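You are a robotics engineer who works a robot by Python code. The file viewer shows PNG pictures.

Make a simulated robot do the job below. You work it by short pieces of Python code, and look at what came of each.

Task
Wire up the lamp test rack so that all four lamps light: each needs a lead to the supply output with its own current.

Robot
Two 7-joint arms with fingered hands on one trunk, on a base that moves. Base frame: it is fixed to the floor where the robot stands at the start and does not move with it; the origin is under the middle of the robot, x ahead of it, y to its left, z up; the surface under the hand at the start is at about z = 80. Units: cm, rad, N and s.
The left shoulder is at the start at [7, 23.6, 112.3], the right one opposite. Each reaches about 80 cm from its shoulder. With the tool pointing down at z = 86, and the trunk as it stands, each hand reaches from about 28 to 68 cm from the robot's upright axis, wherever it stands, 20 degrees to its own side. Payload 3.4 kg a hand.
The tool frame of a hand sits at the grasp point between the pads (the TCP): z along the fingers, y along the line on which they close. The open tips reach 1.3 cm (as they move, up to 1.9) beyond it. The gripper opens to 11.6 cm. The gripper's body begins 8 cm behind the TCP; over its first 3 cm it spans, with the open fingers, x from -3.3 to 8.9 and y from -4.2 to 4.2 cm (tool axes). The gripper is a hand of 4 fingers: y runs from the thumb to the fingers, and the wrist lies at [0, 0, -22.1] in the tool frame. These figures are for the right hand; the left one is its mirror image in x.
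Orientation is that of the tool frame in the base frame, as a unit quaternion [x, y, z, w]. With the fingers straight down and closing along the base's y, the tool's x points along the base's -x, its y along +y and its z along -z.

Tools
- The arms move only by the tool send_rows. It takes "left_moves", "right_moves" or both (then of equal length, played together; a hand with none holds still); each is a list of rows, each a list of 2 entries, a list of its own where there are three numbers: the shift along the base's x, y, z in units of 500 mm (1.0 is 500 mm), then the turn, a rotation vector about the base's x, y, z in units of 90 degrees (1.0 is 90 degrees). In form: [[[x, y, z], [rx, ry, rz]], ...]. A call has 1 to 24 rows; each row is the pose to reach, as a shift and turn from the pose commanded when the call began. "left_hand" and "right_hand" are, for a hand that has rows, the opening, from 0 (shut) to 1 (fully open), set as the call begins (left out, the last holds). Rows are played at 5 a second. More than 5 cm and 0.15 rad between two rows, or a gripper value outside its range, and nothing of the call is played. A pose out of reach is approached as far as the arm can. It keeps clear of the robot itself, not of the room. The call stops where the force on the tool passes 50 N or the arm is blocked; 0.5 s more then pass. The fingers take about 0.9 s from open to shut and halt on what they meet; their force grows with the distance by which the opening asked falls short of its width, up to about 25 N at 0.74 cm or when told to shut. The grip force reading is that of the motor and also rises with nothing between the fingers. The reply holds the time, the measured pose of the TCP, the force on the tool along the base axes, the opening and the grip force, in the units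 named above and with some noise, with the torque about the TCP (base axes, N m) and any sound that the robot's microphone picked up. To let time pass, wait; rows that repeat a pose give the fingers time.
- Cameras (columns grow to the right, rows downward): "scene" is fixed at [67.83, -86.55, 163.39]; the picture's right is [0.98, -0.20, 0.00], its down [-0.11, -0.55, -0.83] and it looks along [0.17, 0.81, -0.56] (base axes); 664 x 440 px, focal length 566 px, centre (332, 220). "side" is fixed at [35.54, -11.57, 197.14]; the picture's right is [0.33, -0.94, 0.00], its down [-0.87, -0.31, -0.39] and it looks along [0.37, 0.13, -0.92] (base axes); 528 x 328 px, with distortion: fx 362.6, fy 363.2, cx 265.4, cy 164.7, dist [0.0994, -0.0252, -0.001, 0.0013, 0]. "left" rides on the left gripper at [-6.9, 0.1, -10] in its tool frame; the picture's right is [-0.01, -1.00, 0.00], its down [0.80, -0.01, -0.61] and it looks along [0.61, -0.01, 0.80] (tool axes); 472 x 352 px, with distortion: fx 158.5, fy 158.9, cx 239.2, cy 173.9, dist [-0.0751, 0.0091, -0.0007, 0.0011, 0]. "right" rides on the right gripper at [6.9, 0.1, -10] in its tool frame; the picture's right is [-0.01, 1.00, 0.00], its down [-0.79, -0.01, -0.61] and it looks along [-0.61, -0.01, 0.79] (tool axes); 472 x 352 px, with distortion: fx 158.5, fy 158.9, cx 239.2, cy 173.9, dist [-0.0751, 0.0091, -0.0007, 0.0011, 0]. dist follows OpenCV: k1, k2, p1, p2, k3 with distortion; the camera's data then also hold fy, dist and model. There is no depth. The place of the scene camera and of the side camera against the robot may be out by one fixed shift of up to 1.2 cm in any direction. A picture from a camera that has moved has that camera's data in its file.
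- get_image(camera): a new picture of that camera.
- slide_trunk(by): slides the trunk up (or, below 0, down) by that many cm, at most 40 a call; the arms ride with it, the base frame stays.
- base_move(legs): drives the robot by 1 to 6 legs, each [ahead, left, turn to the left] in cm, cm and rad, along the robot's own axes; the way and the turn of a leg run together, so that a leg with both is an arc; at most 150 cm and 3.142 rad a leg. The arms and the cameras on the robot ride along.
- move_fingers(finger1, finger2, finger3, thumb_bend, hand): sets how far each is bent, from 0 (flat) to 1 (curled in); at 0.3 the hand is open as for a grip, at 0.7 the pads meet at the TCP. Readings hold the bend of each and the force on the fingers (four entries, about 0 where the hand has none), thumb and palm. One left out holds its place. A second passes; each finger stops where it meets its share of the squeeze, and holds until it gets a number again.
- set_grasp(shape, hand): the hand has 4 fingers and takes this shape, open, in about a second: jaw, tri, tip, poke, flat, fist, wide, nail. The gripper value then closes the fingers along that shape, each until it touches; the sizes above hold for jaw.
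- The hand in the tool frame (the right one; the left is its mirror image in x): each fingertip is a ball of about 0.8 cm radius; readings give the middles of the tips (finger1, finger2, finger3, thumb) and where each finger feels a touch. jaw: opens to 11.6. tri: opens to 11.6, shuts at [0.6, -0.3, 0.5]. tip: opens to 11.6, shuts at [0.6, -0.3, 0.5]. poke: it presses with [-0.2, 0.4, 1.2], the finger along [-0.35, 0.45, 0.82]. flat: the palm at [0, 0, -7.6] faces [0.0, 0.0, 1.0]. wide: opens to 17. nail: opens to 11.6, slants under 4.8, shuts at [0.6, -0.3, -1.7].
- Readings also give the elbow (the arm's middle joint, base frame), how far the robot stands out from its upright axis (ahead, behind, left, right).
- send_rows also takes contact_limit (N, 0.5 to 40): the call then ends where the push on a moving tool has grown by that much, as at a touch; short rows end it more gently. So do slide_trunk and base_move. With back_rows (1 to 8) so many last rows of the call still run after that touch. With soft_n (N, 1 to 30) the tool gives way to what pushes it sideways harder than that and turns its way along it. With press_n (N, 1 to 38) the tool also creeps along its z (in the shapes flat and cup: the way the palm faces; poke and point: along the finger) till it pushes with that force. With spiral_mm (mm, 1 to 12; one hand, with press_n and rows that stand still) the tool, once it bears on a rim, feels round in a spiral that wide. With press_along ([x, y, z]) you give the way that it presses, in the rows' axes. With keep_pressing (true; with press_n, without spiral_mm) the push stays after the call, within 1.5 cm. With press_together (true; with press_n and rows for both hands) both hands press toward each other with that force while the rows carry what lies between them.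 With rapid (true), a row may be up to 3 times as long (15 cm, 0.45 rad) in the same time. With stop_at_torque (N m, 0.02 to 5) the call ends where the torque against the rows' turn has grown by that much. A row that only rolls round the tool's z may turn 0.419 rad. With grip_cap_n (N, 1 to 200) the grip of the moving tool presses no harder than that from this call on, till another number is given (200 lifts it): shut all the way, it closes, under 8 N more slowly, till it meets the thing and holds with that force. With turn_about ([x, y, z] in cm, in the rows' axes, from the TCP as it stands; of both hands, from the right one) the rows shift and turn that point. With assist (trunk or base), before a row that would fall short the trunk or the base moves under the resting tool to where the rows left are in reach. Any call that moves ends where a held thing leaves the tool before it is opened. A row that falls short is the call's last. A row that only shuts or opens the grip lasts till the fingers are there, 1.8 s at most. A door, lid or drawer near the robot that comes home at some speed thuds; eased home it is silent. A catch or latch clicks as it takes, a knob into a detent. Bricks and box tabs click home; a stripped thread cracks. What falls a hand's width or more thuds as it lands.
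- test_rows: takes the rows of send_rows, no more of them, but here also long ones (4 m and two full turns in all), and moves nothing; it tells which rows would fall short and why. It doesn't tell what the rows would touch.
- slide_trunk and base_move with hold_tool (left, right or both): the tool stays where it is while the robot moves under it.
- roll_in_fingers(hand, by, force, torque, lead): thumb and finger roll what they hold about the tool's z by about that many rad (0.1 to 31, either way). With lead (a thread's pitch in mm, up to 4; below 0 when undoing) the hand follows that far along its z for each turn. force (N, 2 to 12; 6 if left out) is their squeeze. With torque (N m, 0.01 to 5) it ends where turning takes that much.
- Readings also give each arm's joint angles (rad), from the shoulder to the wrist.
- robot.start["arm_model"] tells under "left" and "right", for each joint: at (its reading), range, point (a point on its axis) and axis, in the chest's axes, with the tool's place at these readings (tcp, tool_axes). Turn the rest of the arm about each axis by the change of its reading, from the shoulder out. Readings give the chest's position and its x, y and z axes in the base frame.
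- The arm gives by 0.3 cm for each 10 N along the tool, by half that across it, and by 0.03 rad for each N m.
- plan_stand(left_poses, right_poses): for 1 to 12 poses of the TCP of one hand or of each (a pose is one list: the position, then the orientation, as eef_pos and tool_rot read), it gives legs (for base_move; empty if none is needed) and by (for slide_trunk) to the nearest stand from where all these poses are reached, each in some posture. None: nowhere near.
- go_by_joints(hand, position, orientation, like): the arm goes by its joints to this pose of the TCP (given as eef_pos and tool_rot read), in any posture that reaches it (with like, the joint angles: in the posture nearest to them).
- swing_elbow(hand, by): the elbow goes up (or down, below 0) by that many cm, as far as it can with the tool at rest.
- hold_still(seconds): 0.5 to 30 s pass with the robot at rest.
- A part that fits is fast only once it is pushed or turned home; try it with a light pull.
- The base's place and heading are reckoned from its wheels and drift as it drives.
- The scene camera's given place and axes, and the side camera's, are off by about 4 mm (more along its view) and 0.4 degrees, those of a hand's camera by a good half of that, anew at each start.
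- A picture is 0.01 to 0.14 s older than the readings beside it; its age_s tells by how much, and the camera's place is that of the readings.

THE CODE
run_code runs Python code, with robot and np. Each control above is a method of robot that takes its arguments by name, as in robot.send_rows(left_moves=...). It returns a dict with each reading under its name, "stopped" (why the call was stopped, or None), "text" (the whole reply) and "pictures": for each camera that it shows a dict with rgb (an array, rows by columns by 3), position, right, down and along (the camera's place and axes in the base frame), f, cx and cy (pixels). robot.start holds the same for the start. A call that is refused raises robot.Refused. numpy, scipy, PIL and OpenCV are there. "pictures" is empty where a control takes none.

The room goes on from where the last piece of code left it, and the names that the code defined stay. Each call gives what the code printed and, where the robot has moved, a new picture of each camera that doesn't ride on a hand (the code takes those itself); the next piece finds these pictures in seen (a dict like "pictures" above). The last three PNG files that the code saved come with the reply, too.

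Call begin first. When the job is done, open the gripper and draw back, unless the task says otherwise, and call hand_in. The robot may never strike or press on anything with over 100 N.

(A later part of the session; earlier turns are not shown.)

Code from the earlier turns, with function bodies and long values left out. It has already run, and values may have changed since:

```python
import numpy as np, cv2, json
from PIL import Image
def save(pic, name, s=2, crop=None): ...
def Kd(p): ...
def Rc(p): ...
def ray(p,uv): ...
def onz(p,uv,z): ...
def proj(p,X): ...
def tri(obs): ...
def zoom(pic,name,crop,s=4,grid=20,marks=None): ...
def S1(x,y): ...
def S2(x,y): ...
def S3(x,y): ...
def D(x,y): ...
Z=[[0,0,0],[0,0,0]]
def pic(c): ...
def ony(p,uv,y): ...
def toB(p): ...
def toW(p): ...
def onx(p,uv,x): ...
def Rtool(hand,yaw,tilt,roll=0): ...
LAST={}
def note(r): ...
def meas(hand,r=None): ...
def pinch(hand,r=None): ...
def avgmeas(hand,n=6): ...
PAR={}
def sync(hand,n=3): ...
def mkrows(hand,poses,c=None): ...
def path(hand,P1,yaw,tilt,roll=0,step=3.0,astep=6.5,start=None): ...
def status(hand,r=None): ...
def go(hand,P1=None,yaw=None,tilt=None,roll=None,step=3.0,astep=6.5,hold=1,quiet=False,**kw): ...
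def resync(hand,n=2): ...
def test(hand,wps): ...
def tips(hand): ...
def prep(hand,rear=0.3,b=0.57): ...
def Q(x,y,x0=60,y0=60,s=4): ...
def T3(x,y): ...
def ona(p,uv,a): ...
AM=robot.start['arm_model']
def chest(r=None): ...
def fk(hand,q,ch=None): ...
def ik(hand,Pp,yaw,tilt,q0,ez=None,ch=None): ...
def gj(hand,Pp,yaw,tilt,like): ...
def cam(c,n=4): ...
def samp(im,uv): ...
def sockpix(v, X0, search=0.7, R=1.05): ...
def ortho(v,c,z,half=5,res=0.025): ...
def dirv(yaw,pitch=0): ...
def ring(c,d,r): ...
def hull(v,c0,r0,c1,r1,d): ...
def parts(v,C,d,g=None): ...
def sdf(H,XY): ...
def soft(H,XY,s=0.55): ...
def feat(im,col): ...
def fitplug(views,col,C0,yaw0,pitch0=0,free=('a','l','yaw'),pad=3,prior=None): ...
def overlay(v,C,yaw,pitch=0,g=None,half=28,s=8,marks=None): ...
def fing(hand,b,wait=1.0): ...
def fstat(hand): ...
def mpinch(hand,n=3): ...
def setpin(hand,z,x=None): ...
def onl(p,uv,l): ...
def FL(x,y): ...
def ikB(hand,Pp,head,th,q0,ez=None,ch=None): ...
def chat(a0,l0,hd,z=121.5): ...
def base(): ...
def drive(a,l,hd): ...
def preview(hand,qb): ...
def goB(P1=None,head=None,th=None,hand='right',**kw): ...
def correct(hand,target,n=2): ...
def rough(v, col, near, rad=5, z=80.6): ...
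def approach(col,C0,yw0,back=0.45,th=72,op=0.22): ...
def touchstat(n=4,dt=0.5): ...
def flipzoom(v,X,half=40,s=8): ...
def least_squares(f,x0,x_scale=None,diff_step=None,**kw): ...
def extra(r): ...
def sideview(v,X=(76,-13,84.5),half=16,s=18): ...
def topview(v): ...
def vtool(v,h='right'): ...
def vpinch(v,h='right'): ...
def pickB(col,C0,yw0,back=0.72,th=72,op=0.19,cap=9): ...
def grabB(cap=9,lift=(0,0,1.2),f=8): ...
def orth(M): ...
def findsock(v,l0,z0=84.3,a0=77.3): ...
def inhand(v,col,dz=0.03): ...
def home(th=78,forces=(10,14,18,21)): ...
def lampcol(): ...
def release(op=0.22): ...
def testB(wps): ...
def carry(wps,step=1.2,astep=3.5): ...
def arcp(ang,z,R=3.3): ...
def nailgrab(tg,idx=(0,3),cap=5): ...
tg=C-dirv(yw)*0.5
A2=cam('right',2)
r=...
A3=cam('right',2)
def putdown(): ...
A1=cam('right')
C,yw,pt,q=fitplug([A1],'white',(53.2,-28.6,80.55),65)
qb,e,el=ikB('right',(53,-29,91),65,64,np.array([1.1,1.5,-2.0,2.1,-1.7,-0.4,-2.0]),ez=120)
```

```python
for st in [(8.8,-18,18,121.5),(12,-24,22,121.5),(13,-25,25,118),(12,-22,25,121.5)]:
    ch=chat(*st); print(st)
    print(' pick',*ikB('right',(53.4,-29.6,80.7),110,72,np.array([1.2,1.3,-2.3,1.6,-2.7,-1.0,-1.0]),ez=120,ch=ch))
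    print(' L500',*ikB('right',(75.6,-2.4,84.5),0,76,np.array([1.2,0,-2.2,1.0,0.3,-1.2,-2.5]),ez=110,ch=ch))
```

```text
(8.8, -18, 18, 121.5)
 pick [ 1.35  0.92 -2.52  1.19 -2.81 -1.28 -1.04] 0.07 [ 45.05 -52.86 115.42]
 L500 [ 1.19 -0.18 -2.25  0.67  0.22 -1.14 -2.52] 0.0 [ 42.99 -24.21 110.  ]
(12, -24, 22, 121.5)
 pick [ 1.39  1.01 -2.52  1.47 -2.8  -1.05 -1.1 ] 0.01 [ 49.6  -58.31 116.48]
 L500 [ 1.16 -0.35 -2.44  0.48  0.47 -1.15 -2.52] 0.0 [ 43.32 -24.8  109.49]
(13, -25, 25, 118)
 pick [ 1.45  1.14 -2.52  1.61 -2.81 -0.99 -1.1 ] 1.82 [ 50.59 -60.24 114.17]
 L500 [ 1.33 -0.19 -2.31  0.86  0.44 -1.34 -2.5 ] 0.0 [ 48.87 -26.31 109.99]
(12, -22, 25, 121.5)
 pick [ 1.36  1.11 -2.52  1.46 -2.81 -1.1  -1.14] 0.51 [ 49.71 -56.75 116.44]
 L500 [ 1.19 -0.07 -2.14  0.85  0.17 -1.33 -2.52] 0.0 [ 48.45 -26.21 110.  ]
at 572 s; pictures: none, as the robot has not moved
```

```python
qb,e,el=ikB('right',(54,-28,90),85,62,np.array([1.3,1.3,-2.3,1.8,-2.4,-0.7,-1.3]),ez=122); print(qb,e,el); preview('right',qb)
gj('right',(54,-28,90),265,-62,qb)
testB([((53.5,-30,84),100,70),((53.4,-29.6,80.6),100,72)])
testB([((53.5,-30,84),108,70),((53.4,-29.6,80.6),108,72)])
goB((53.5,-30,85),98,68,hold=3); print(LAST['r']['right_joint angles'])
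A1=cam('right'); o=rough(A1,'white',(53,-29),6); print(o)
Image.fromarray(ortho(A1,(53,-29),80.6,6,0.02)).save('c.png')
```

```text
[ 1.67  1.37 -2.52  1.9  -2.81 -0.54 -0.95] 4.33 [ 38.06 -61.27 120.44]
tcp [ 56.69 -31.21  90.14] wrist [ 54.75 -34.56 111.94] elbow [ 39.99 -59.87 120.34]
tcp [ 60.81 -30.    88.93] wrist [ 54.85 -35.99 109.4 ] elbow [ 39.73 -60.08 120.37]
tcp [ 63.57 -28.79  88.63] wrist [ 54.73 -37.63 106.91] elbow [ 39.44 -60.29 120.4 ]
tcp [ 64.48 -27.51  88.84] wrist [ 54.37 -39.46 104.51] elbow [ 39.13 -60.53 120.42]
tcp [ 63.27 -26.3   89.16] wrist [ 53.78 -41.46 102.21] elbow [ 38.8  -60.77 120.43]
tcp [ 59.94 -25.54  89.33] wrist [ 52.95 -43.6  100.06] elbow [ 38.44 -61.02 120.44]
tcp [ 54.73 -25.73  89.33] wrist [ 51.88 -45.87  98.07] elbow [ 38.06 -61.27 120.44]
right pinch [ 53.97 -27.96  90.1 ] err [-0.03  0.06  0.1 ] aerr [-0.7  0.  -0.2] F [ 0.52 -0.14 -0.2 ] stop None t 576.2
[2.145, 1.772, -2.574, 2.11, -0.745, 0.681, -3.026]
2 right hand would fall short: row 1, 2 (row 1: joint 3, 7 at its end (1 is at the shoulder); short by 6.4 cm and 0.297 rad; another posture of the arm reaches the last pose; with assist the robot looks for a place from which the rows are in reach)
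right fingertips at the last pose, as now bent (base frame): [[61.2, 11.0, 84.2], [62.0, 10.2, 80.6], [58.9, 6.8, 80.6], [58.1, 7.7, 84.2]]
2 right hand would fall short: row 1, 2 (row 1: joint 3, 7 at its end (1 is at the shoulder); short by 6.4 cm and 0.436 rad; another posture of the arm reaches the last pose; with assist the robot looks for a place from which the rows are in reach)
right fingertips at the last pose, as now bent (base frame): [[60.8, 11.1, 84.2], [61.8, 10.4, 80.6], [59.1, 6.6, 80.6], [58.2, 7.4, 84.2]]
right pinch [ 53.97 -27.97  90.12] err [0.54 2.26 5.08] aerr [ -6.6  -0.2 -13. ] F [ 0.3 -0.6 -0.4] stop None t 576.6
['time_s: 576.6', 'right hand out of reach, approached as far as the arm can: row 1 (row 1: joint 3, 7 at its end (1 is at the shoulder); short by 1.9 cm and 0.087 rad)', "right joints allow a turn about the tool's z of: [6.109, 0.0]"]
[2.145, 1.773, -2.573, 2.11, -0.747, 0.682, -3.025]
[(array([ 53.2 , -28.93,  80.6 ]), np.float64(110.9701401736545), 2.705)]
at 578 s; pictures: scene, side, c.png
```

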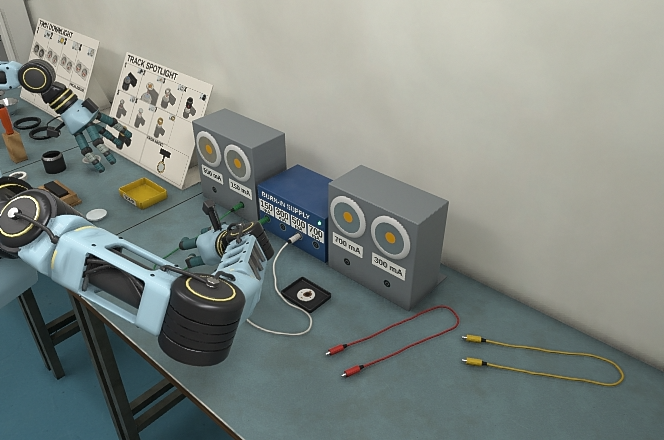

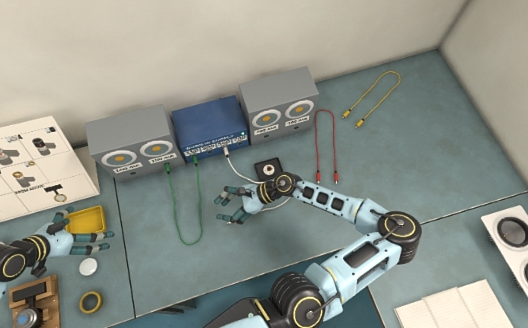

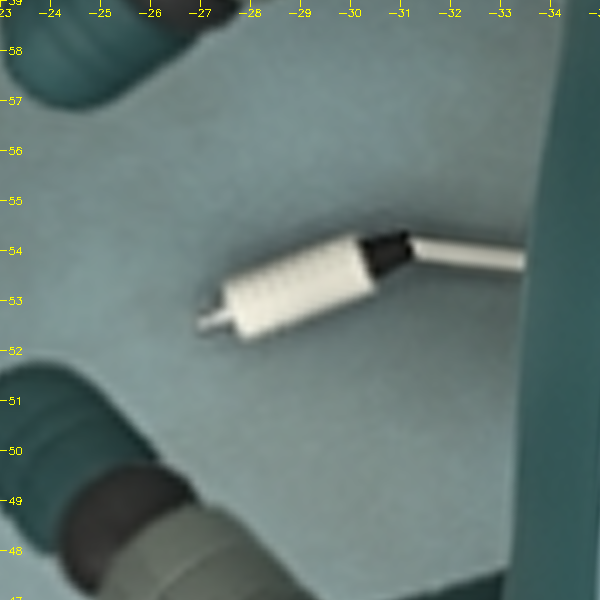

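```python
lo,hi=np.array(AM['right']['range']).T
def best(Pp,head,th,ch,q0,ezs=(112,118,124,130)):
    b=None
    for ez in ezs:
        q,e,el=ikB('right',Pp,head,th,np.array(q0),ez=ez,ch=ch)
        mg=np.minimum(q-lo,hi-q).min()-e
        if b is None or mg>b[0]: b=(round(mg,2),q,el)
    return b
for st in [(8.8,-18,18,127),(15,-27,15,127),(15,-30,0,127),(18,-32,0,124),(18,-32,0,130),(15,-27,15,132)]:
    ch=chat(*st); print(st,*best((53.4,-29.6,80.7),110,72,ch,[1.2,1.1,-2.3,1.6,-2.5,-1.0,-1.1]))
```

```text
(8.8, -18, 18, 127) 0.04 [ 1.13  0.74 -2.52  0.89 -2.66 -1.39 -1.12] [ 45.2  -49.07 115.84]
(15, -27, 15, 127) 0.05 [ 1.23  0.66 -2.52  1.26 -2.62 -1.04 -1.2 ] [ 51.49 -57.63 117.38]
(15, -30, 0, 127) 0.04 [ 1.19  0.21 -2.52  0.93 -2.64 -1.13 -1.  ] [ 46.01 -57.8  114.9 ]
(18, -32, 0, 124) 0.04 [ 1.33  0.28 -2.52  1.25 -2.6  -0.95 -1.06] [ 50.09 -61.57 115.36]
(18, -32, 0, 130) 0.04 [ 1.1   0.17 -2.52  0.9  -2.61 -1.08 -1.06] [ 47.99 -58.47 115.71]
(15, -27, 15, 132) 0.05 [ 1.05  0.51 -2.52  0.96 -2.54 -1.16 -1.22] [ 50.2  -54.35 117.71]
at 578 s; pictures: none, as the robot has not moved
```

```python
go('left',(52,8,104),-45,35,0)
r=note(robot.slide_trunk(by=5)); drive(14,-27,15)
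qb,e,el=ikB('right',(58,-27,90),50,70,np.array([1.2,1.2,-2.0,2.0,-1.2,-0.5,-2.3]),ez=120); print(qb,e,el); preview('right',qb)
gj('right',(58,-27,90),230,-70,qb)
testB([((53.5,-30,84),100,70),((53.4,-29.6,82),110,72),((53.4,-29.6,80.6),110,72)])
```

```text
left pinch [ 52.05   8.02 103.82] err [ 0.05  0.02 -0.18] aerr [ 0.1 -0.1 -0. ] F [-0.62  0.34  0.3 ] stop None t 578.9
base [ 14.43 -26.74  15.08] None
{'right': (array([ 58.55, -39.16,  95.11]), np.float64(261.6652968923347), np.float64(-61.334703107665334), np.float64(-0.036760292862943814)), 'left': (array([ 58.45,  -3.07, 108.91]), np.float64(-47.89399825379476), np.float64(35.067475523307294), np.float64(0.19224518844441413))}
[ 1.56  1.02 -2.52  2.29 -0.85 -0.86 -2.57] 0.0 [ 48.   -65.51 119.6 ]
tcp [ 58.46 -38.86  97.2 ] wrist [ 55.64 -58.1  107.79] elbow [ 32.14 -74.65 117.96]
tcp [ 60.24 -37.38  95.29] wrist [ 55.1  -55.55 106.84] elbow [ 34.77 -74.23 119.77]
tcp [ 61.34 -35.61  93.73] wrist [ 54.11 -52.88 105.56] elbow [ 37.59 -73.31 121.01]
tcp [ 61.69 -33.55  92.59] wrist [ 52.6  -50.18 104.05] elbow [ 40.46 -71.93 121.62]
tcp [ 61.25 -31.29  91.9 ] wrist [ 50.53 -47.54 102.44] elbow [ 43.25 -70.13 121.58]
tcp [ 60.03 -28.99  91.68] wrist [ 47.9  -45.06 100.89] elbow [ 45.8  -67.97 120.89]
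tcp [ 58.12 -26.86  91.96] wrist [ 44.74 -42.8   99.53] elbow [ 48.   -65.51 119.6 ]
right pinch [ 57.97 -26.92  90.04] err [-0.03  0.08  0.04] aerr [0.1 0.1 0.1] F [ 0.26 -0.32  0.2 ] stop None t 586.1
[1.45, 1.108, -2.386, 2.307, -0.845, -0.791, -2.651]
4 every row is in reach
right fingertips at the last pose, as now bent (base frame): [[60.7, 11.1, 84.2], [61.7, 10.4, 80.6], [59.2, 6.6, 80.6], [58.2, 7.2, 84.2]]
at 586 s; pictures: scene, side
```

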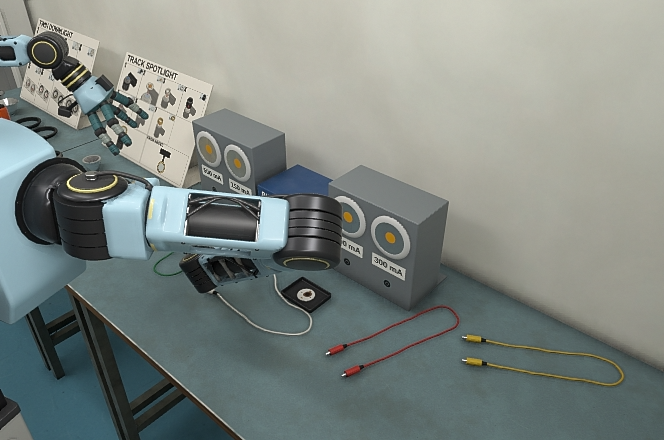

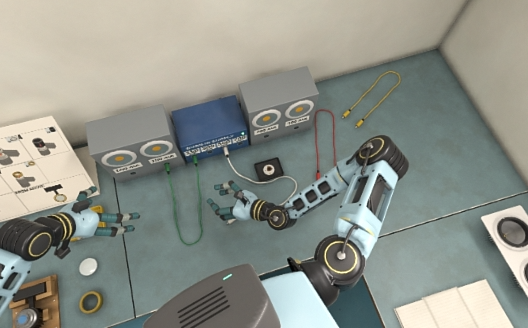

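```python
goB((53.7,-30,84.5),102,70,hold=2,astep=5); print(LAST['r']['right_joint angles'])
A1=cam('right'); o=rough(A1,'white',(53,-29),5); print(o)
C,yw,pt,q=fitplug([A1],'white',(53.2,-29,80.55),110)
C,yw,ims=pickB('white',C,yw,op=0.2)
print(LAST['r']['right_joint angles'])
Image.fromarray(np.hstack(ims)).save('b.png')
```

```text
right pinch [ 53.56 -30.    84.68] err [-0.14 -0.01  0.18] aerr [ 0.3  0.1 -0.1] F [-0.21 -0.25  0.16] stop None t 588.9
[1.576, 0.984, -2.56, 1.761, -2.716, -0.759, -1.087]
[(array([ 52.92, -28.37,  80.6 ]), np.float64(112.81686654831198), 1.6100000000000003)]
{'a': 53.1, 'l': -28.94, 'yaw': 108.49} rms 0.177
{'a': 53.1, 'l': -29.03, 'yaw': 109.11} rms 0.171
{'a': 53.08, 'l': -29.08, 'yaw': 108.43} rms 0.202
trim [ 0.09  0.   -0.19] -0.6822598628169487
right pinch [ 53.38 -29.74  81.28] err [-0.09  0.05 -0.  ] aerr [-0.   0.1  0.1] F [-0.17  0.02 -0.09] stop None t 593.6
tips [-1.9   1.97  0.42 -1.91 -1.88  0.55] bend [0.62, 0.62, 0.62, 0.63] ff [0.1, 0.0, 0.0, 0.0, 0.0, 0.1] touch None F [-0.17  0.02 -0.09]
[1.428, 0.827, -2.517, 1.522, -2.731, -0.944, -1.103]
at 594 s; pictures: scene, side, b.png
```

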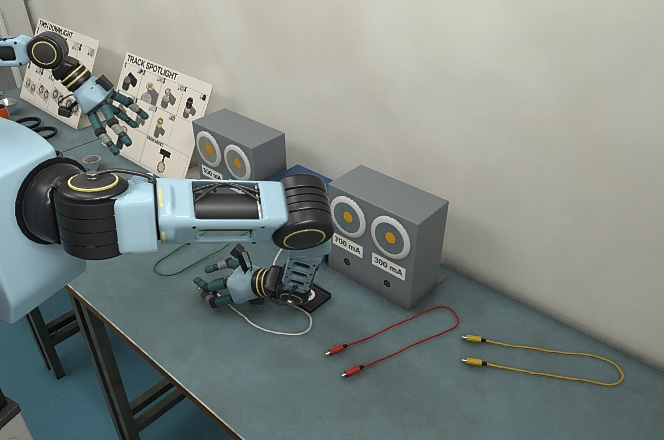

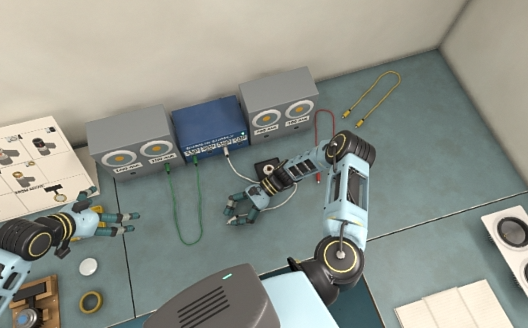

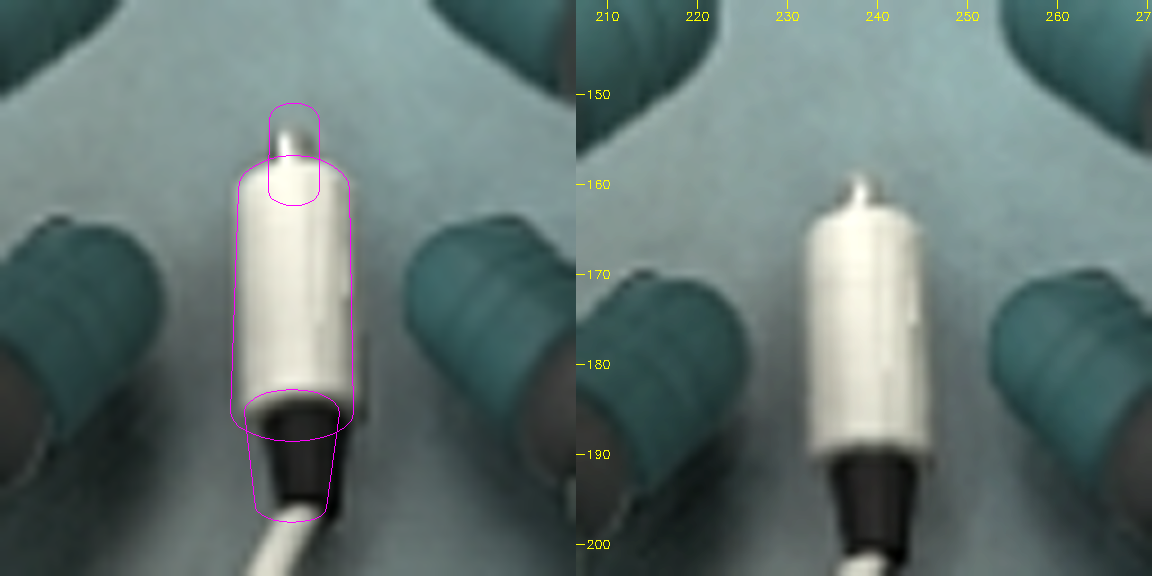

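```python
go('right',PAR['right'][0]-dirv(yw)*0.12,step=0.2,hold=0,quiet=True)
ok=grabB()
if ok: ok=carry([((54,-29,86),95),((57,-24,90),55),((62,-21,93),35)],step=1.3,astep=4)
if ok:
    drive(9,-17.5,18); r=note(robot.slide_trunk(by=-5)); resync('left',1); resync('right',1); print(PAR); touchstat(2)
    save(cam('right',2),'a.png',2)
```

```text
[ 53.56 -29.88  80.59] []
tips [-1.94  1.9   0.35 -1.96 -2.03  0.42] bend [0.62, 0.62, 0.62, 0.63] ff [0.0, 3.6, 3.8, 0.0, 0.0, 0.0] touch [None, [-2.38, 2.08, 1.22], [-2.39, -2.05, 1.19], None] F [ 0.24 -0.02  5.04]
[ 53.62 -29.86  80.6 ] []
tips [-1.91  1.31  0.5  -1.89 -1.06  0.41] bend [0.71, 0.66, 0.68, 0.72] ff [0.1, 13.5, 8.9, 0.0, 0.1, 0.0] touch [None, [-2.08, 0.96, 0.82], [-1.96, -0.62, 0.55], None] F [1.74 0.18 7.88]
right pinch [ 53.2  -29.86  82.  ] err [-0.38  0.02 -0.1 ] aerr [-0.3  0.2  0.1] F [0.42 0.06 0.31] stop None t 600.3
t 601.8 touch [-1.91  0.69  0.5  -1.89 -0.46  0.51] tips [-1.91  1.31  0.5  -1.89 -1.06  0.41] f [9.1 9. ]
(54, -29, 86) 95 touch [[-1.92, 0.69, 0.51], [-1.94, -0.49, 0.47]] F [ 0.16 -1.12 -0.4 ] q [1.543, 1.065, -2.491, 1.845, -2.637, -0.661, -1.138]
(57, -24, 90) 55 touch [[-1.85, 0.67, 0.56], [-1.85, -0.41, 0.5]] F [-0.3  0.1 -1.1] q [0.977, 1.141, -1.869, 2.262, -0.84, -0.611, -2.85]
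(62, -21, 93) 35 touch [[-1.92, 0.7, 0.48], [-1.9, -0.49, 0.54]] F [ 0.62  0.16 -0.2 ] q [1.028, 0.862, -1.791, 2.227, -0.456, -1.1, -3.016]
base [  8.58 -17.49  18.18] None
{'right': (array([56.35, -8.76, 93.05]), np.float64(217.9814666337485), np.float64(-71.77374109143868), np.float64(-0.03505898910401964)), 'left': (array([ 51.59,   8.76, 109.02]), np.float64(-44.874828967510894), np.float64(35.11191229039302), np.float64(0.20597935532872264))}
{'right': (array([56.46, -8.82, 88.01]), np.float64(217.99702094235917), np.float64(-71.90070554440325), np.float64(0.06234916796194482)), 'left': (array([ 51.55,   8.63, 103.95]), np.float64(-44.874828967510894), np.float64(35.11191229039302), np.float64(0.20597935532872264))}
t 615.7 touch [-1.89  0.72  0.5  -1.9  -0.48  0.52] tips [-1.87  1.25  0.51 -1.89 -1.06  0.41] f [8.75 8.85]
at 616 s; pictures: scene, side, a.png
```

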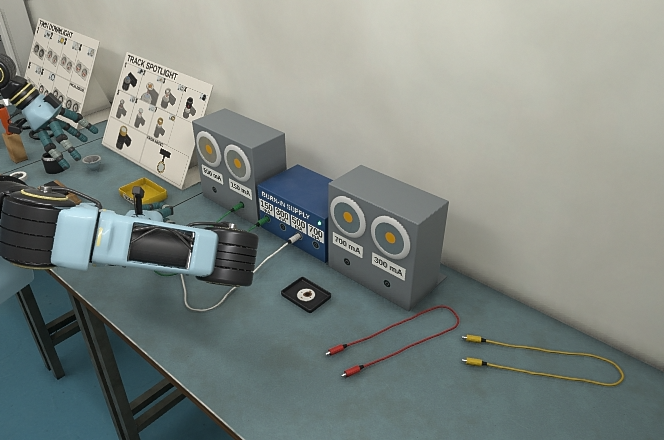

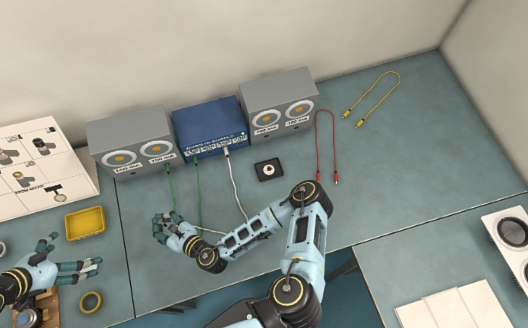

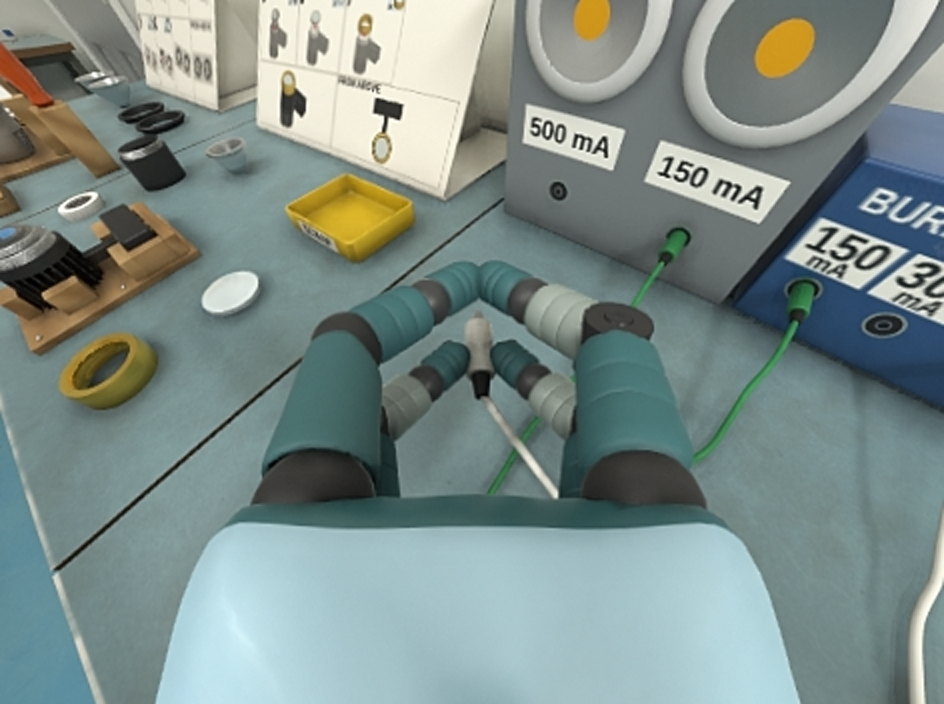

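```python
print(LAST['r']['right_joint angles'])
testB([((62,-4,86.5),18,72),((68.8,-2.3,84.6),0,72),((75,-2.3,84.6),0,72),((76,-2.3,84.6),0,78)])
if carry([((62,-4,86.5),18),((68.8,-2.3,84.6),0)]):
    touchstat(2); D1=cam('right'); X,s=findsock(D1,-2.3); C,yw,tip=inhand(D1,'white')
    Image.fromarray(np.hstack([zoom(D1,None,(170,80,310,210),5)])).save('b.png'); print(toB(LAST['r']['right_elbow']))
```

```text
[1.025, 0.862, -1.791, 2.222, -0.461, -1.096, -3.012]
4 every row is in reach
right fingertips at the last pose, as now bent (base frame): [[63.0, 43.8, 88.3], [62.8, 42.9, 84.6], [61.4, 44.6, 84.6], [62.4, 44.6, 88.3]]
(62, -4, 86.5) 18 touch [[-1.93, 0.75, 0.55], [-1.85, -0.47, 0.46]] F [ 0.4 -0.3  0. ] q [1.14, 0.433, -1.831, 1.847, -0.222, -1.459, -2.875]
(68.8, -2.3, 84.6) 0 touch [[-1.86, 0.7, 0.49], [-1.85, -0.41, 0.48]] F [-0.08  0.56 -0.5 ] q [1.129, 0.134, -1.772, 1.325, -0.07, -1.51, -2.805]
t 621.7 touch [-1.88  0.71  0.55 -1.87 -0.55  0.47] tips [-1.87  1.25  0.51 -1.89 -1.06  0.41] f [8.6  8.75]
socket [237.6  121.06] [77.3  -2.18 84.08] 0.03
{'a': 69.48, 'l': -2.47, 'yaw': 6.29} rms 0.271
pinch [68.78 -2.36 84.32] C-pinch [ 0.7  -0.11  0.03] yaw-hd 6.1 tip [71.82 -2.22 84.35]
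[ 46.45 -30.96 104.59]
at 622 s; pictures: scene, side, b.png
```

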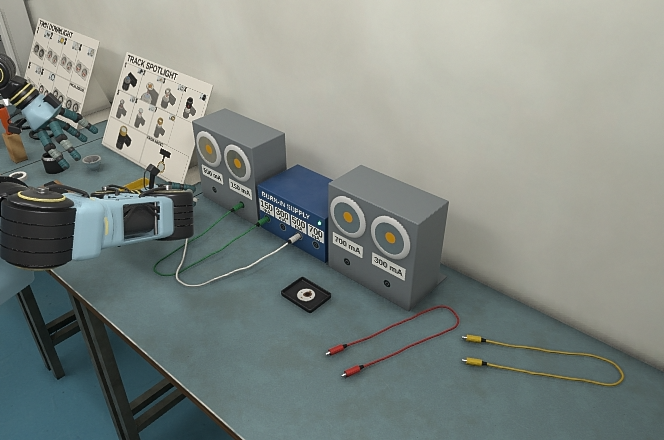

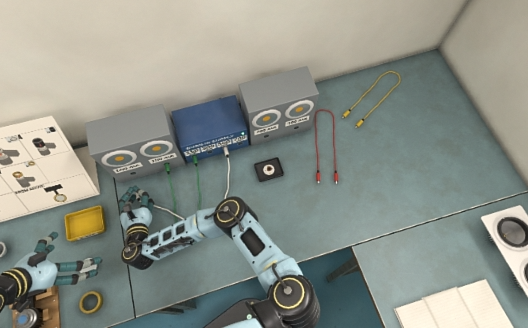

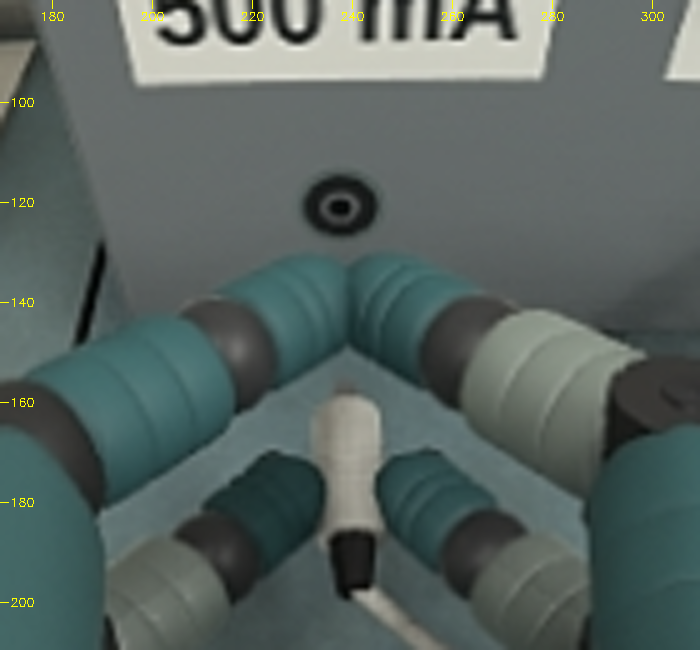

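```python
goB(PAR['right'][0]+[4.3,0.2,0.2],-4.5,72,step=0.8,hold=3); touchstat(1)
D2=cam('right'); C,yw,tip=inhand(D2,'white'); print(mpinch('right',2)[0])
Image.fromarray(np.hstack([topview(D2),overlay(D2,C,yw,half=32,s=9)])).save('b.png'); save(D2,'a.png',2)
```

```text
right pinch [73.1  -2.2  84.74] err [ 0.   -0.1  -0.06] aerr [-0.2  0.  -0.1] F [ 0.21  0.16 -0.19] stop None t 623.6
t 624.1 touch [-1.81  0.61  0.46 -1.88 -0.43  0.47] tips [-1.87  1.25  0.51 -1.89 -1.06  0.41] f [8.7 8.7]
{'a': 73.8, 'l': -2.22, 'yaw': 1.16} rms 0.259
pinch [73.14 -2.06 84.52] C-pinch [ 0.65 -0.17  0.03] yaw-hd 5.5 tip [76.15 -2.17 84.55]
[73.1  -2.21 84.73]
at 625 s; pictures: scene, side, b.png, a.png
```

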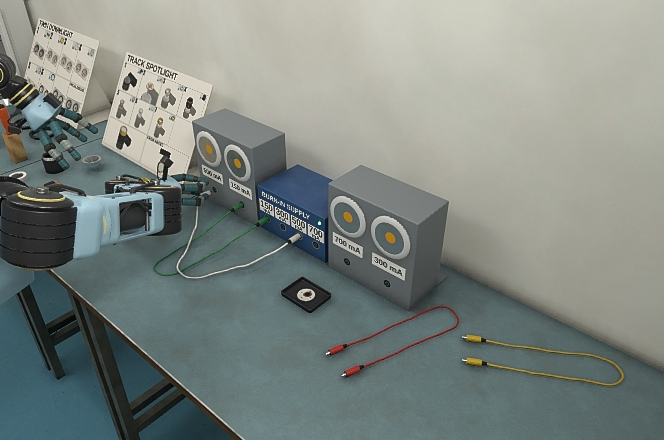

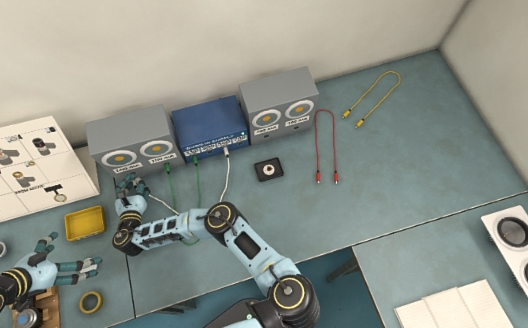

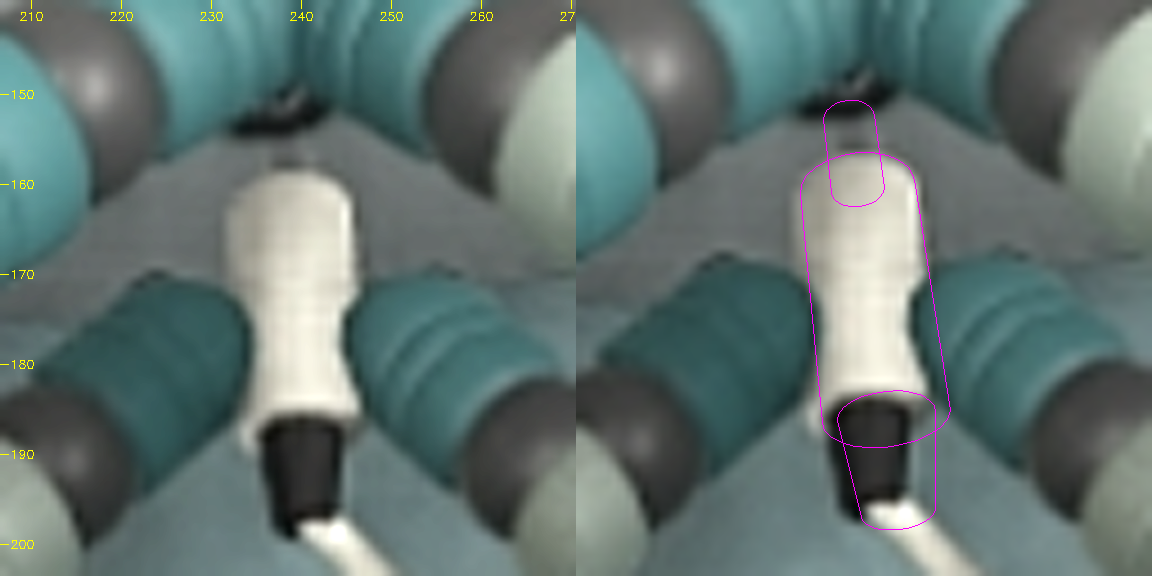

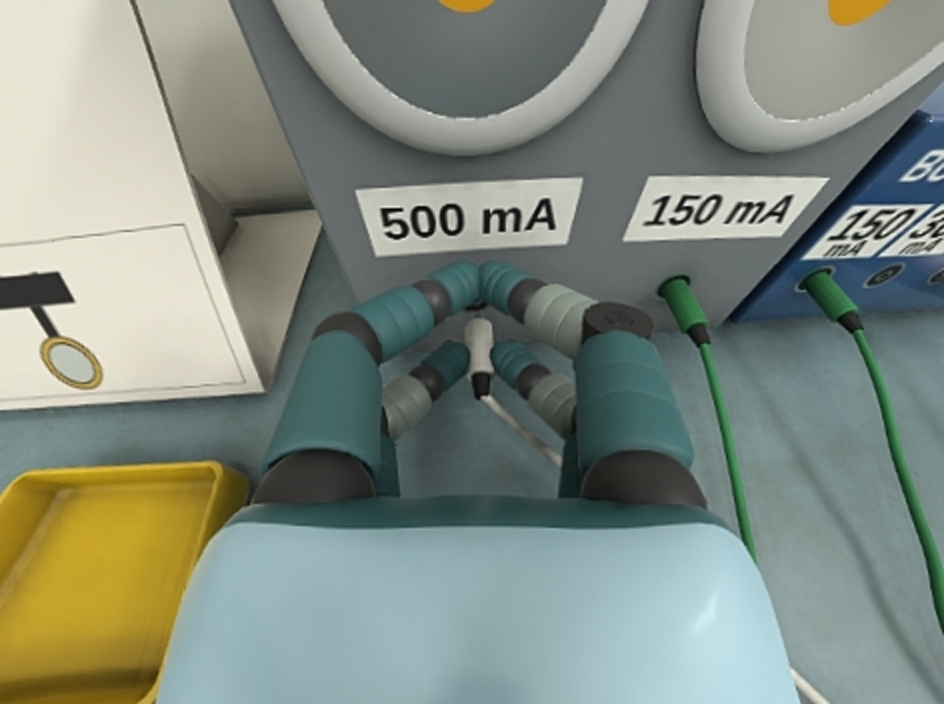

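```python
goB(PAR['right'][0]+[0.3,0.06,-0.02],-3.3,72,step=0.2,hold=2)
r=go('right',PAR['right'][0]+[1.3,0,0],step=0.1,hold=1,contact_limit=5.0); fstat('right')
D2=cam('right',3)
Image.fromarray(topview(D2)).save('b.png')
```

```text
right pinch [73.41 -2.16 84.6 ] err [ 0.02 -0.11 -0.18] aerr [-0.3  0.1 -0. ] F [0.01 0.   0.14] stop None t 626.0
right pinch [74.31 -2.01 84.64] err [-0.38  0.04 -0.14] aerr [-0.3  0.2 -0. ] F [-1.92  0.44  0.  ] stop stopped in row 14 (right hand): the force on the tool changed by as much as was asked; the commanded pose now lies on the row's line, as far along as the tool got t 629.4
['time_s: 629.4', "right joints allow a turn about the tool's z of: [5.76, -0.524]", "stopped in row 14 (right hand): the force on the tool changed by as much as was asked; the commanded pose now lies on the row's line, as far along as the tool got"]
tips [-1.87  1.25  0.51 -1.89 -1.06  0.41] bend [0.71, 0.67, 0.69, 0.72] ff [0.0, 9.5, 9.0, 0.0, 0.0, 0.0] touch [None, [-1.91, 0.74, 0.47], [-1.93, -0.55, 0.46], None] F [-2.29 -0.24  0.18]
at 630 s; pictures: scene, side, b.png
```

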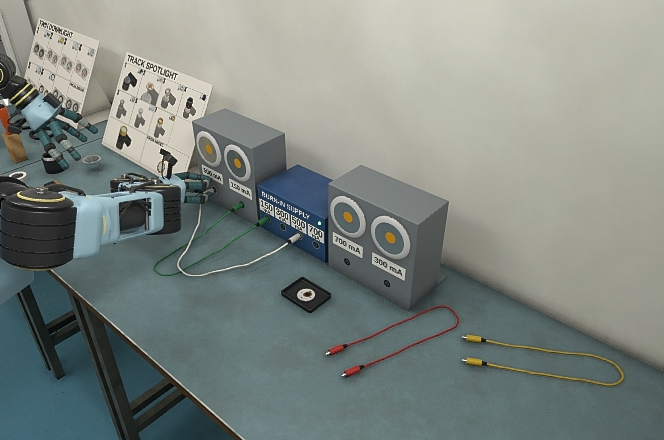

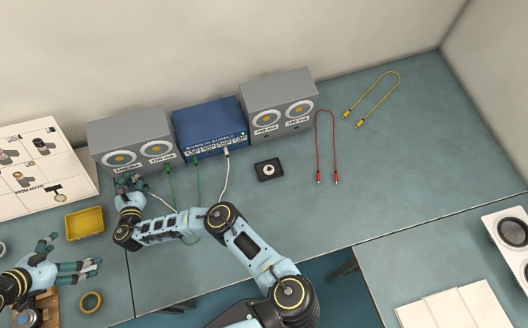

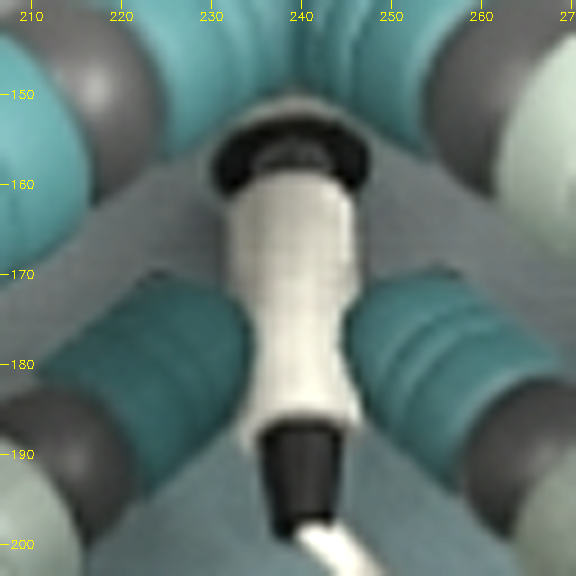

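```python
sn=home(); print(sn,lampcol())
D2=cam('right',3)
if sn:
    release(); D3=cam('right',3)
    Image.fromarray(np.hstack([topview(D2),topview(D3)])).save('b.png')
    goB(PAR['right'][0]+[-3,0,5],0,72,step=1.5,hold=2); print(lampcol(),LAST['r']['right_joint angles'])
    A1=cam('right'); save(A1,'a.png',2)
else: Image.fromarray(topview(D2)).save('b.png')
```

```text
right pinch [74.35 -2.07 84.66] err [-0.06 -0.06  0.02] aerr [-0.   0.2 -0.1] F [-4.14  1.49  0.6 ] stop None t 632.0
tips [-1.87  1.25  0.51 -1.89 -1.06  0.41] bend [0.71, 0.67, 0.69, 0.72] ff [0.0, 9.3, 9.5, 0.0, 0.0, 0.0] touch [None, [-1.9, 0.76, 0.5], [-1.88, -0.5, 0.38], None] F [-4.14  1.49  0.6 ]
10 [74.56 -2.   84.68] []
tips [-1.87  1.25  0.51 -1.88 -1.04  0.41] bend [0.71, 0.67, 0.69, 0.72] ff [0.1, 10.9, 10.4, 0.0, 0.0, 0.0] touch [None, [-1.87, 0.73, 0.45], [-1.89, -0.53, 0.4], None] F [-7.23 -0.16 -0.24]
14 [75.04 -1.98 84.71] ['heard: snap']
tips [-1.87  1.25  0.51 -1.88 -1.04  0.41] bend [0.71, 0.67, 0.69, 0.72] ff [0.1, 11.9, 10.6, 0.0, 0.1, 0.0] touch [None, [-1.91, 0.71, 0.46], [-1.86, -0.51, 0.44], None] F [-10.4   -0.46   0.06]
True [[185, 132, 34], [188, 134, 36], [188, 136, 40], [189, 136, 42]]
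unload [-5.24 -0.29  0.05] []
right pinch [72.94 -2.03 85.71] err [-0.07 -0.   -0.01] aerr [0.1 0.2 0.1] F [-0.25 -0.05 -0.08] stop None t 641.7
right pinch [70.11 -2.13 90.76] err [ 0.18 -0.11  0.06] aerr [-0.1 -0.1  0.3] F [-0.36 -0.47  0.22] stop None t 643.6
[[181, 128, 32], [188, 133, 36], [189, 136, 40], [189, 136, 42]] [1.295, 0.176, -1.782, 1.44, 0.072, -1.55, -2.85]
at 644 s; pictures: scene, side, b.png, a.png
```

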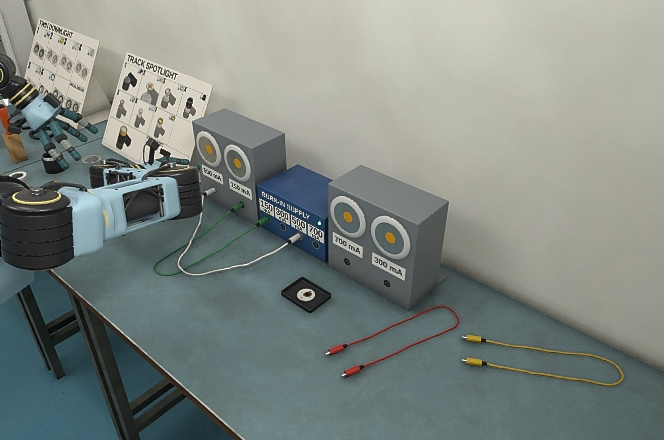

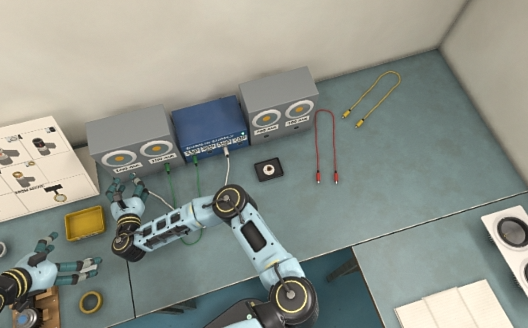

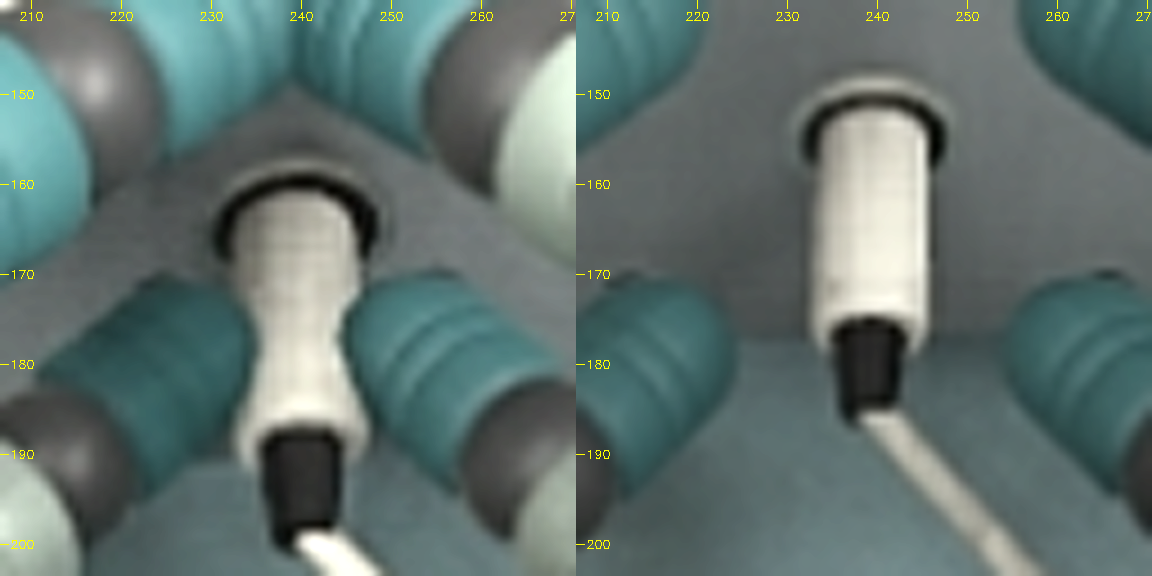

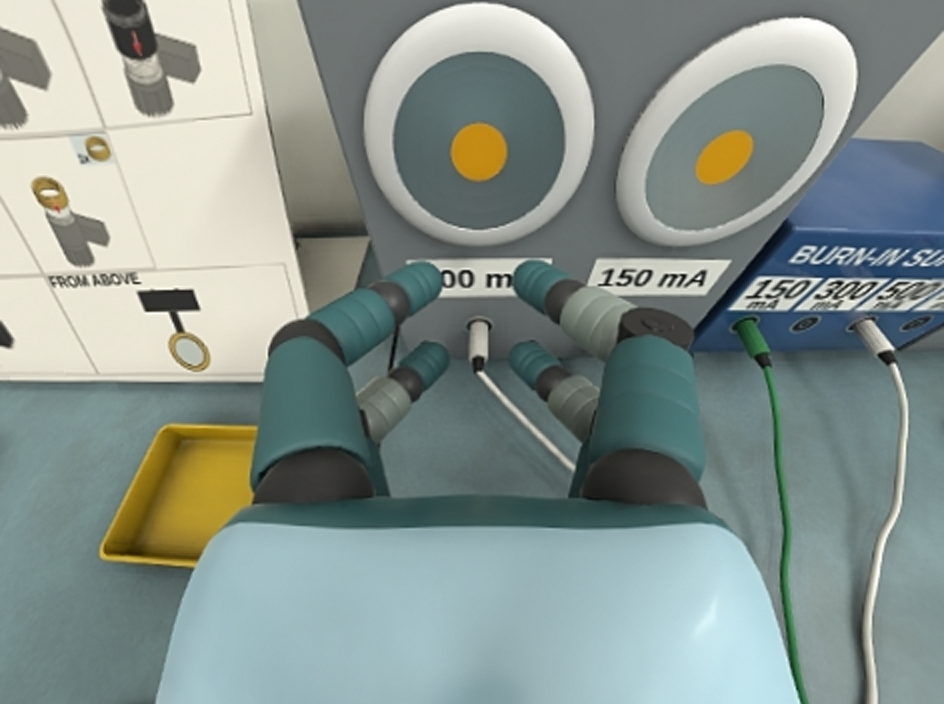

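```python
goB((64,-12,95),20,62,hold=0)
test('left',[((40,12,108),-20,10)])
go('left',(40,12,108),-20,10,0); print(LAST['r']['left_joint angles'],toB(LAST['r']['left_elbow']))
goB((60,-18,95),35,55,hold=1); print(LAST['r']['right_joint angles'])
drive(10,-33,0)
qb,e,el=ik('right',(57,-58,93),162,0,np.array([1.4,1.1,-1.8,1.8,-1.6,1.2,-0.4]),ez=120); print(qb,e,el); preview('right',qb)
```

```text
right pinch [ 64.23 -12.29  95.22] err [ 0.23 -0.28  0.22] aerr [-0.1 -0.2  0.1] F [ 0.04  0.22 -0.2 ] stop None t 645.2
2 every row is in reach
left fingertips at the last pose, as now bent (base frame): [[23.1, 26.3, 107.3], [26.7, 27.4, 107.9], [22.8, 40.1, 107.9], [19.3, 39.0, 107.3]]
left pinch [ 40.07  12.32 107.92] err [ 0.07  0.33 -0.08] aerr [-0.2  0.  -0.3] F [-0.02 -0.36  0.5 ] stop None t 647.3
[2.243, 1.148, -1.817, 2.248, 1.941, -1.529, -1.15] [ 11.35  33.29 124.8 ]
right pinch [ 60.14 -18.06  95.27] err [ 0.14 -0.06  0.27] aerr [0.  0.  0.1] F [ 0.44 -0.58  0.3 ] stop None t 648.7
[2.21, 1.037, -2.532, 2.419, 0.318, -0.812, -3.016]
base [  9.85 -32.75  -0.46] None
{'right': (array([ 58.47, -49.82,  95.27]), np.float64(196.61216251313738), np.float64(-54.872618825660865), np.float64(-0.038523993454254814)), 'left': (array([ 49.07, -14.78, 107.91]), np.float64(-38.856652306025815), np.float64(9.987126260727834), np.float64(-0.18291587625219377))}
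[ 1.78  0.93 -1.88  1.71 -1.47  1.42 -0.51] 0.0 [ 34.79 -76.86 120.  ]
tcp [ 58.93 -49.73  97.3 ] wrist [ 41.5  -54.9  109.93] elbow [ 30.13 -79.26 124.3 ]
tcp [ 60.68 -42.58 101.56] wrist [ 44.77 -55.08 110.56] elbow [ 31.04 -78.86 123.79]
tcp [ 59.11 -38.1  103.2 ] wrist [ 47.92 -55.35 111.41] elbow [ 31.9  -78.46 123.19]
tcp [ 56.81 -37.46 101.47] wrist [ 50.92 -55.78 112.42] elbow [ 32.72 -78.05 122.5 ]
tcp [ 55.93 -41.1   97.69] wrist [ 53.75 -56.43 113.52] elbow [ 33.47 -77.65 121.74]
tcp [ 57.   -48.6   94.29] wrist [ 56.38 -57.35 114.62] elbow [ 34.17 -77.25 120.9 ]
tcp [ 58.81 -58.59  93.5 ] wrist [ 58.8  -58.59 115.64] elbow [ 34.79 -76.86 120.  ]
at 653 s; pictures: scene, side
```

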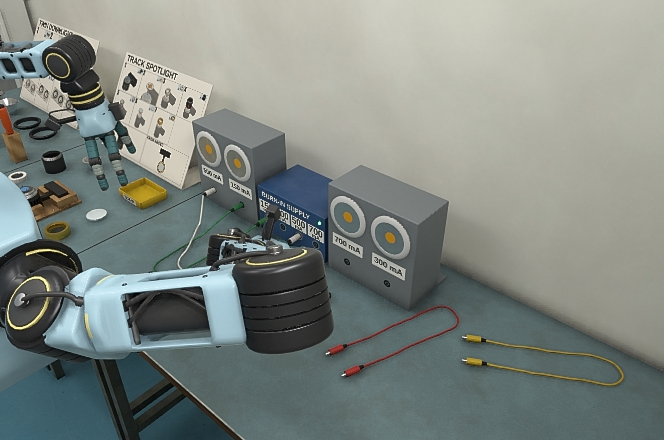

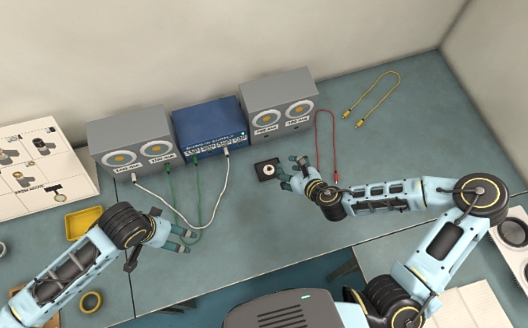

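```python
gj('right',(57,-58,93),162,0,qb)
note(robot.set_grasp(shape='nail',hand='right'))
note(robot.send_rows(right_moves=[Z]*5,right_hand=0.2))
setpin('right',-1.7,-1.9)
go('right',(58,-61,86),162,0,0,hold=3)
A1=cam('right'); o=rough(A1,'red',(58.5,-63),7); print(o)
save(A1,'a.png',2); Image.fromarray(ortho(A1,(59,-63),80.6,7,0.025)).save('c.png')
```

```text
right pinch [ 56.98 -58.04  92.97] err [-0.01 -0.03 -0.04] aerr [0.2 0.2 0.3] F [0.24 0.32 0.8 ] stop None t 655.7
[1.742, 0.946, -1.827, 1.723, -1.485, 1.436, -0.513]
right pinch [ 58.14 -60.98  86.03] err [0.14 0.03 0.02] aerr [0.  0.3 0.2] F [ 0.65 -0.23 -0.69] stop None t 660.6
[(array([ 58.87, -61.45,  80.6 ]), np.float64(160.42969701746404), 3.1425), (array([ 57.84, -67.31,  80.6 ]), np.float64(59.844545458747), 1.1900000000000002)]
at 661 s; pictures: scene, side, a.png, c.png
```

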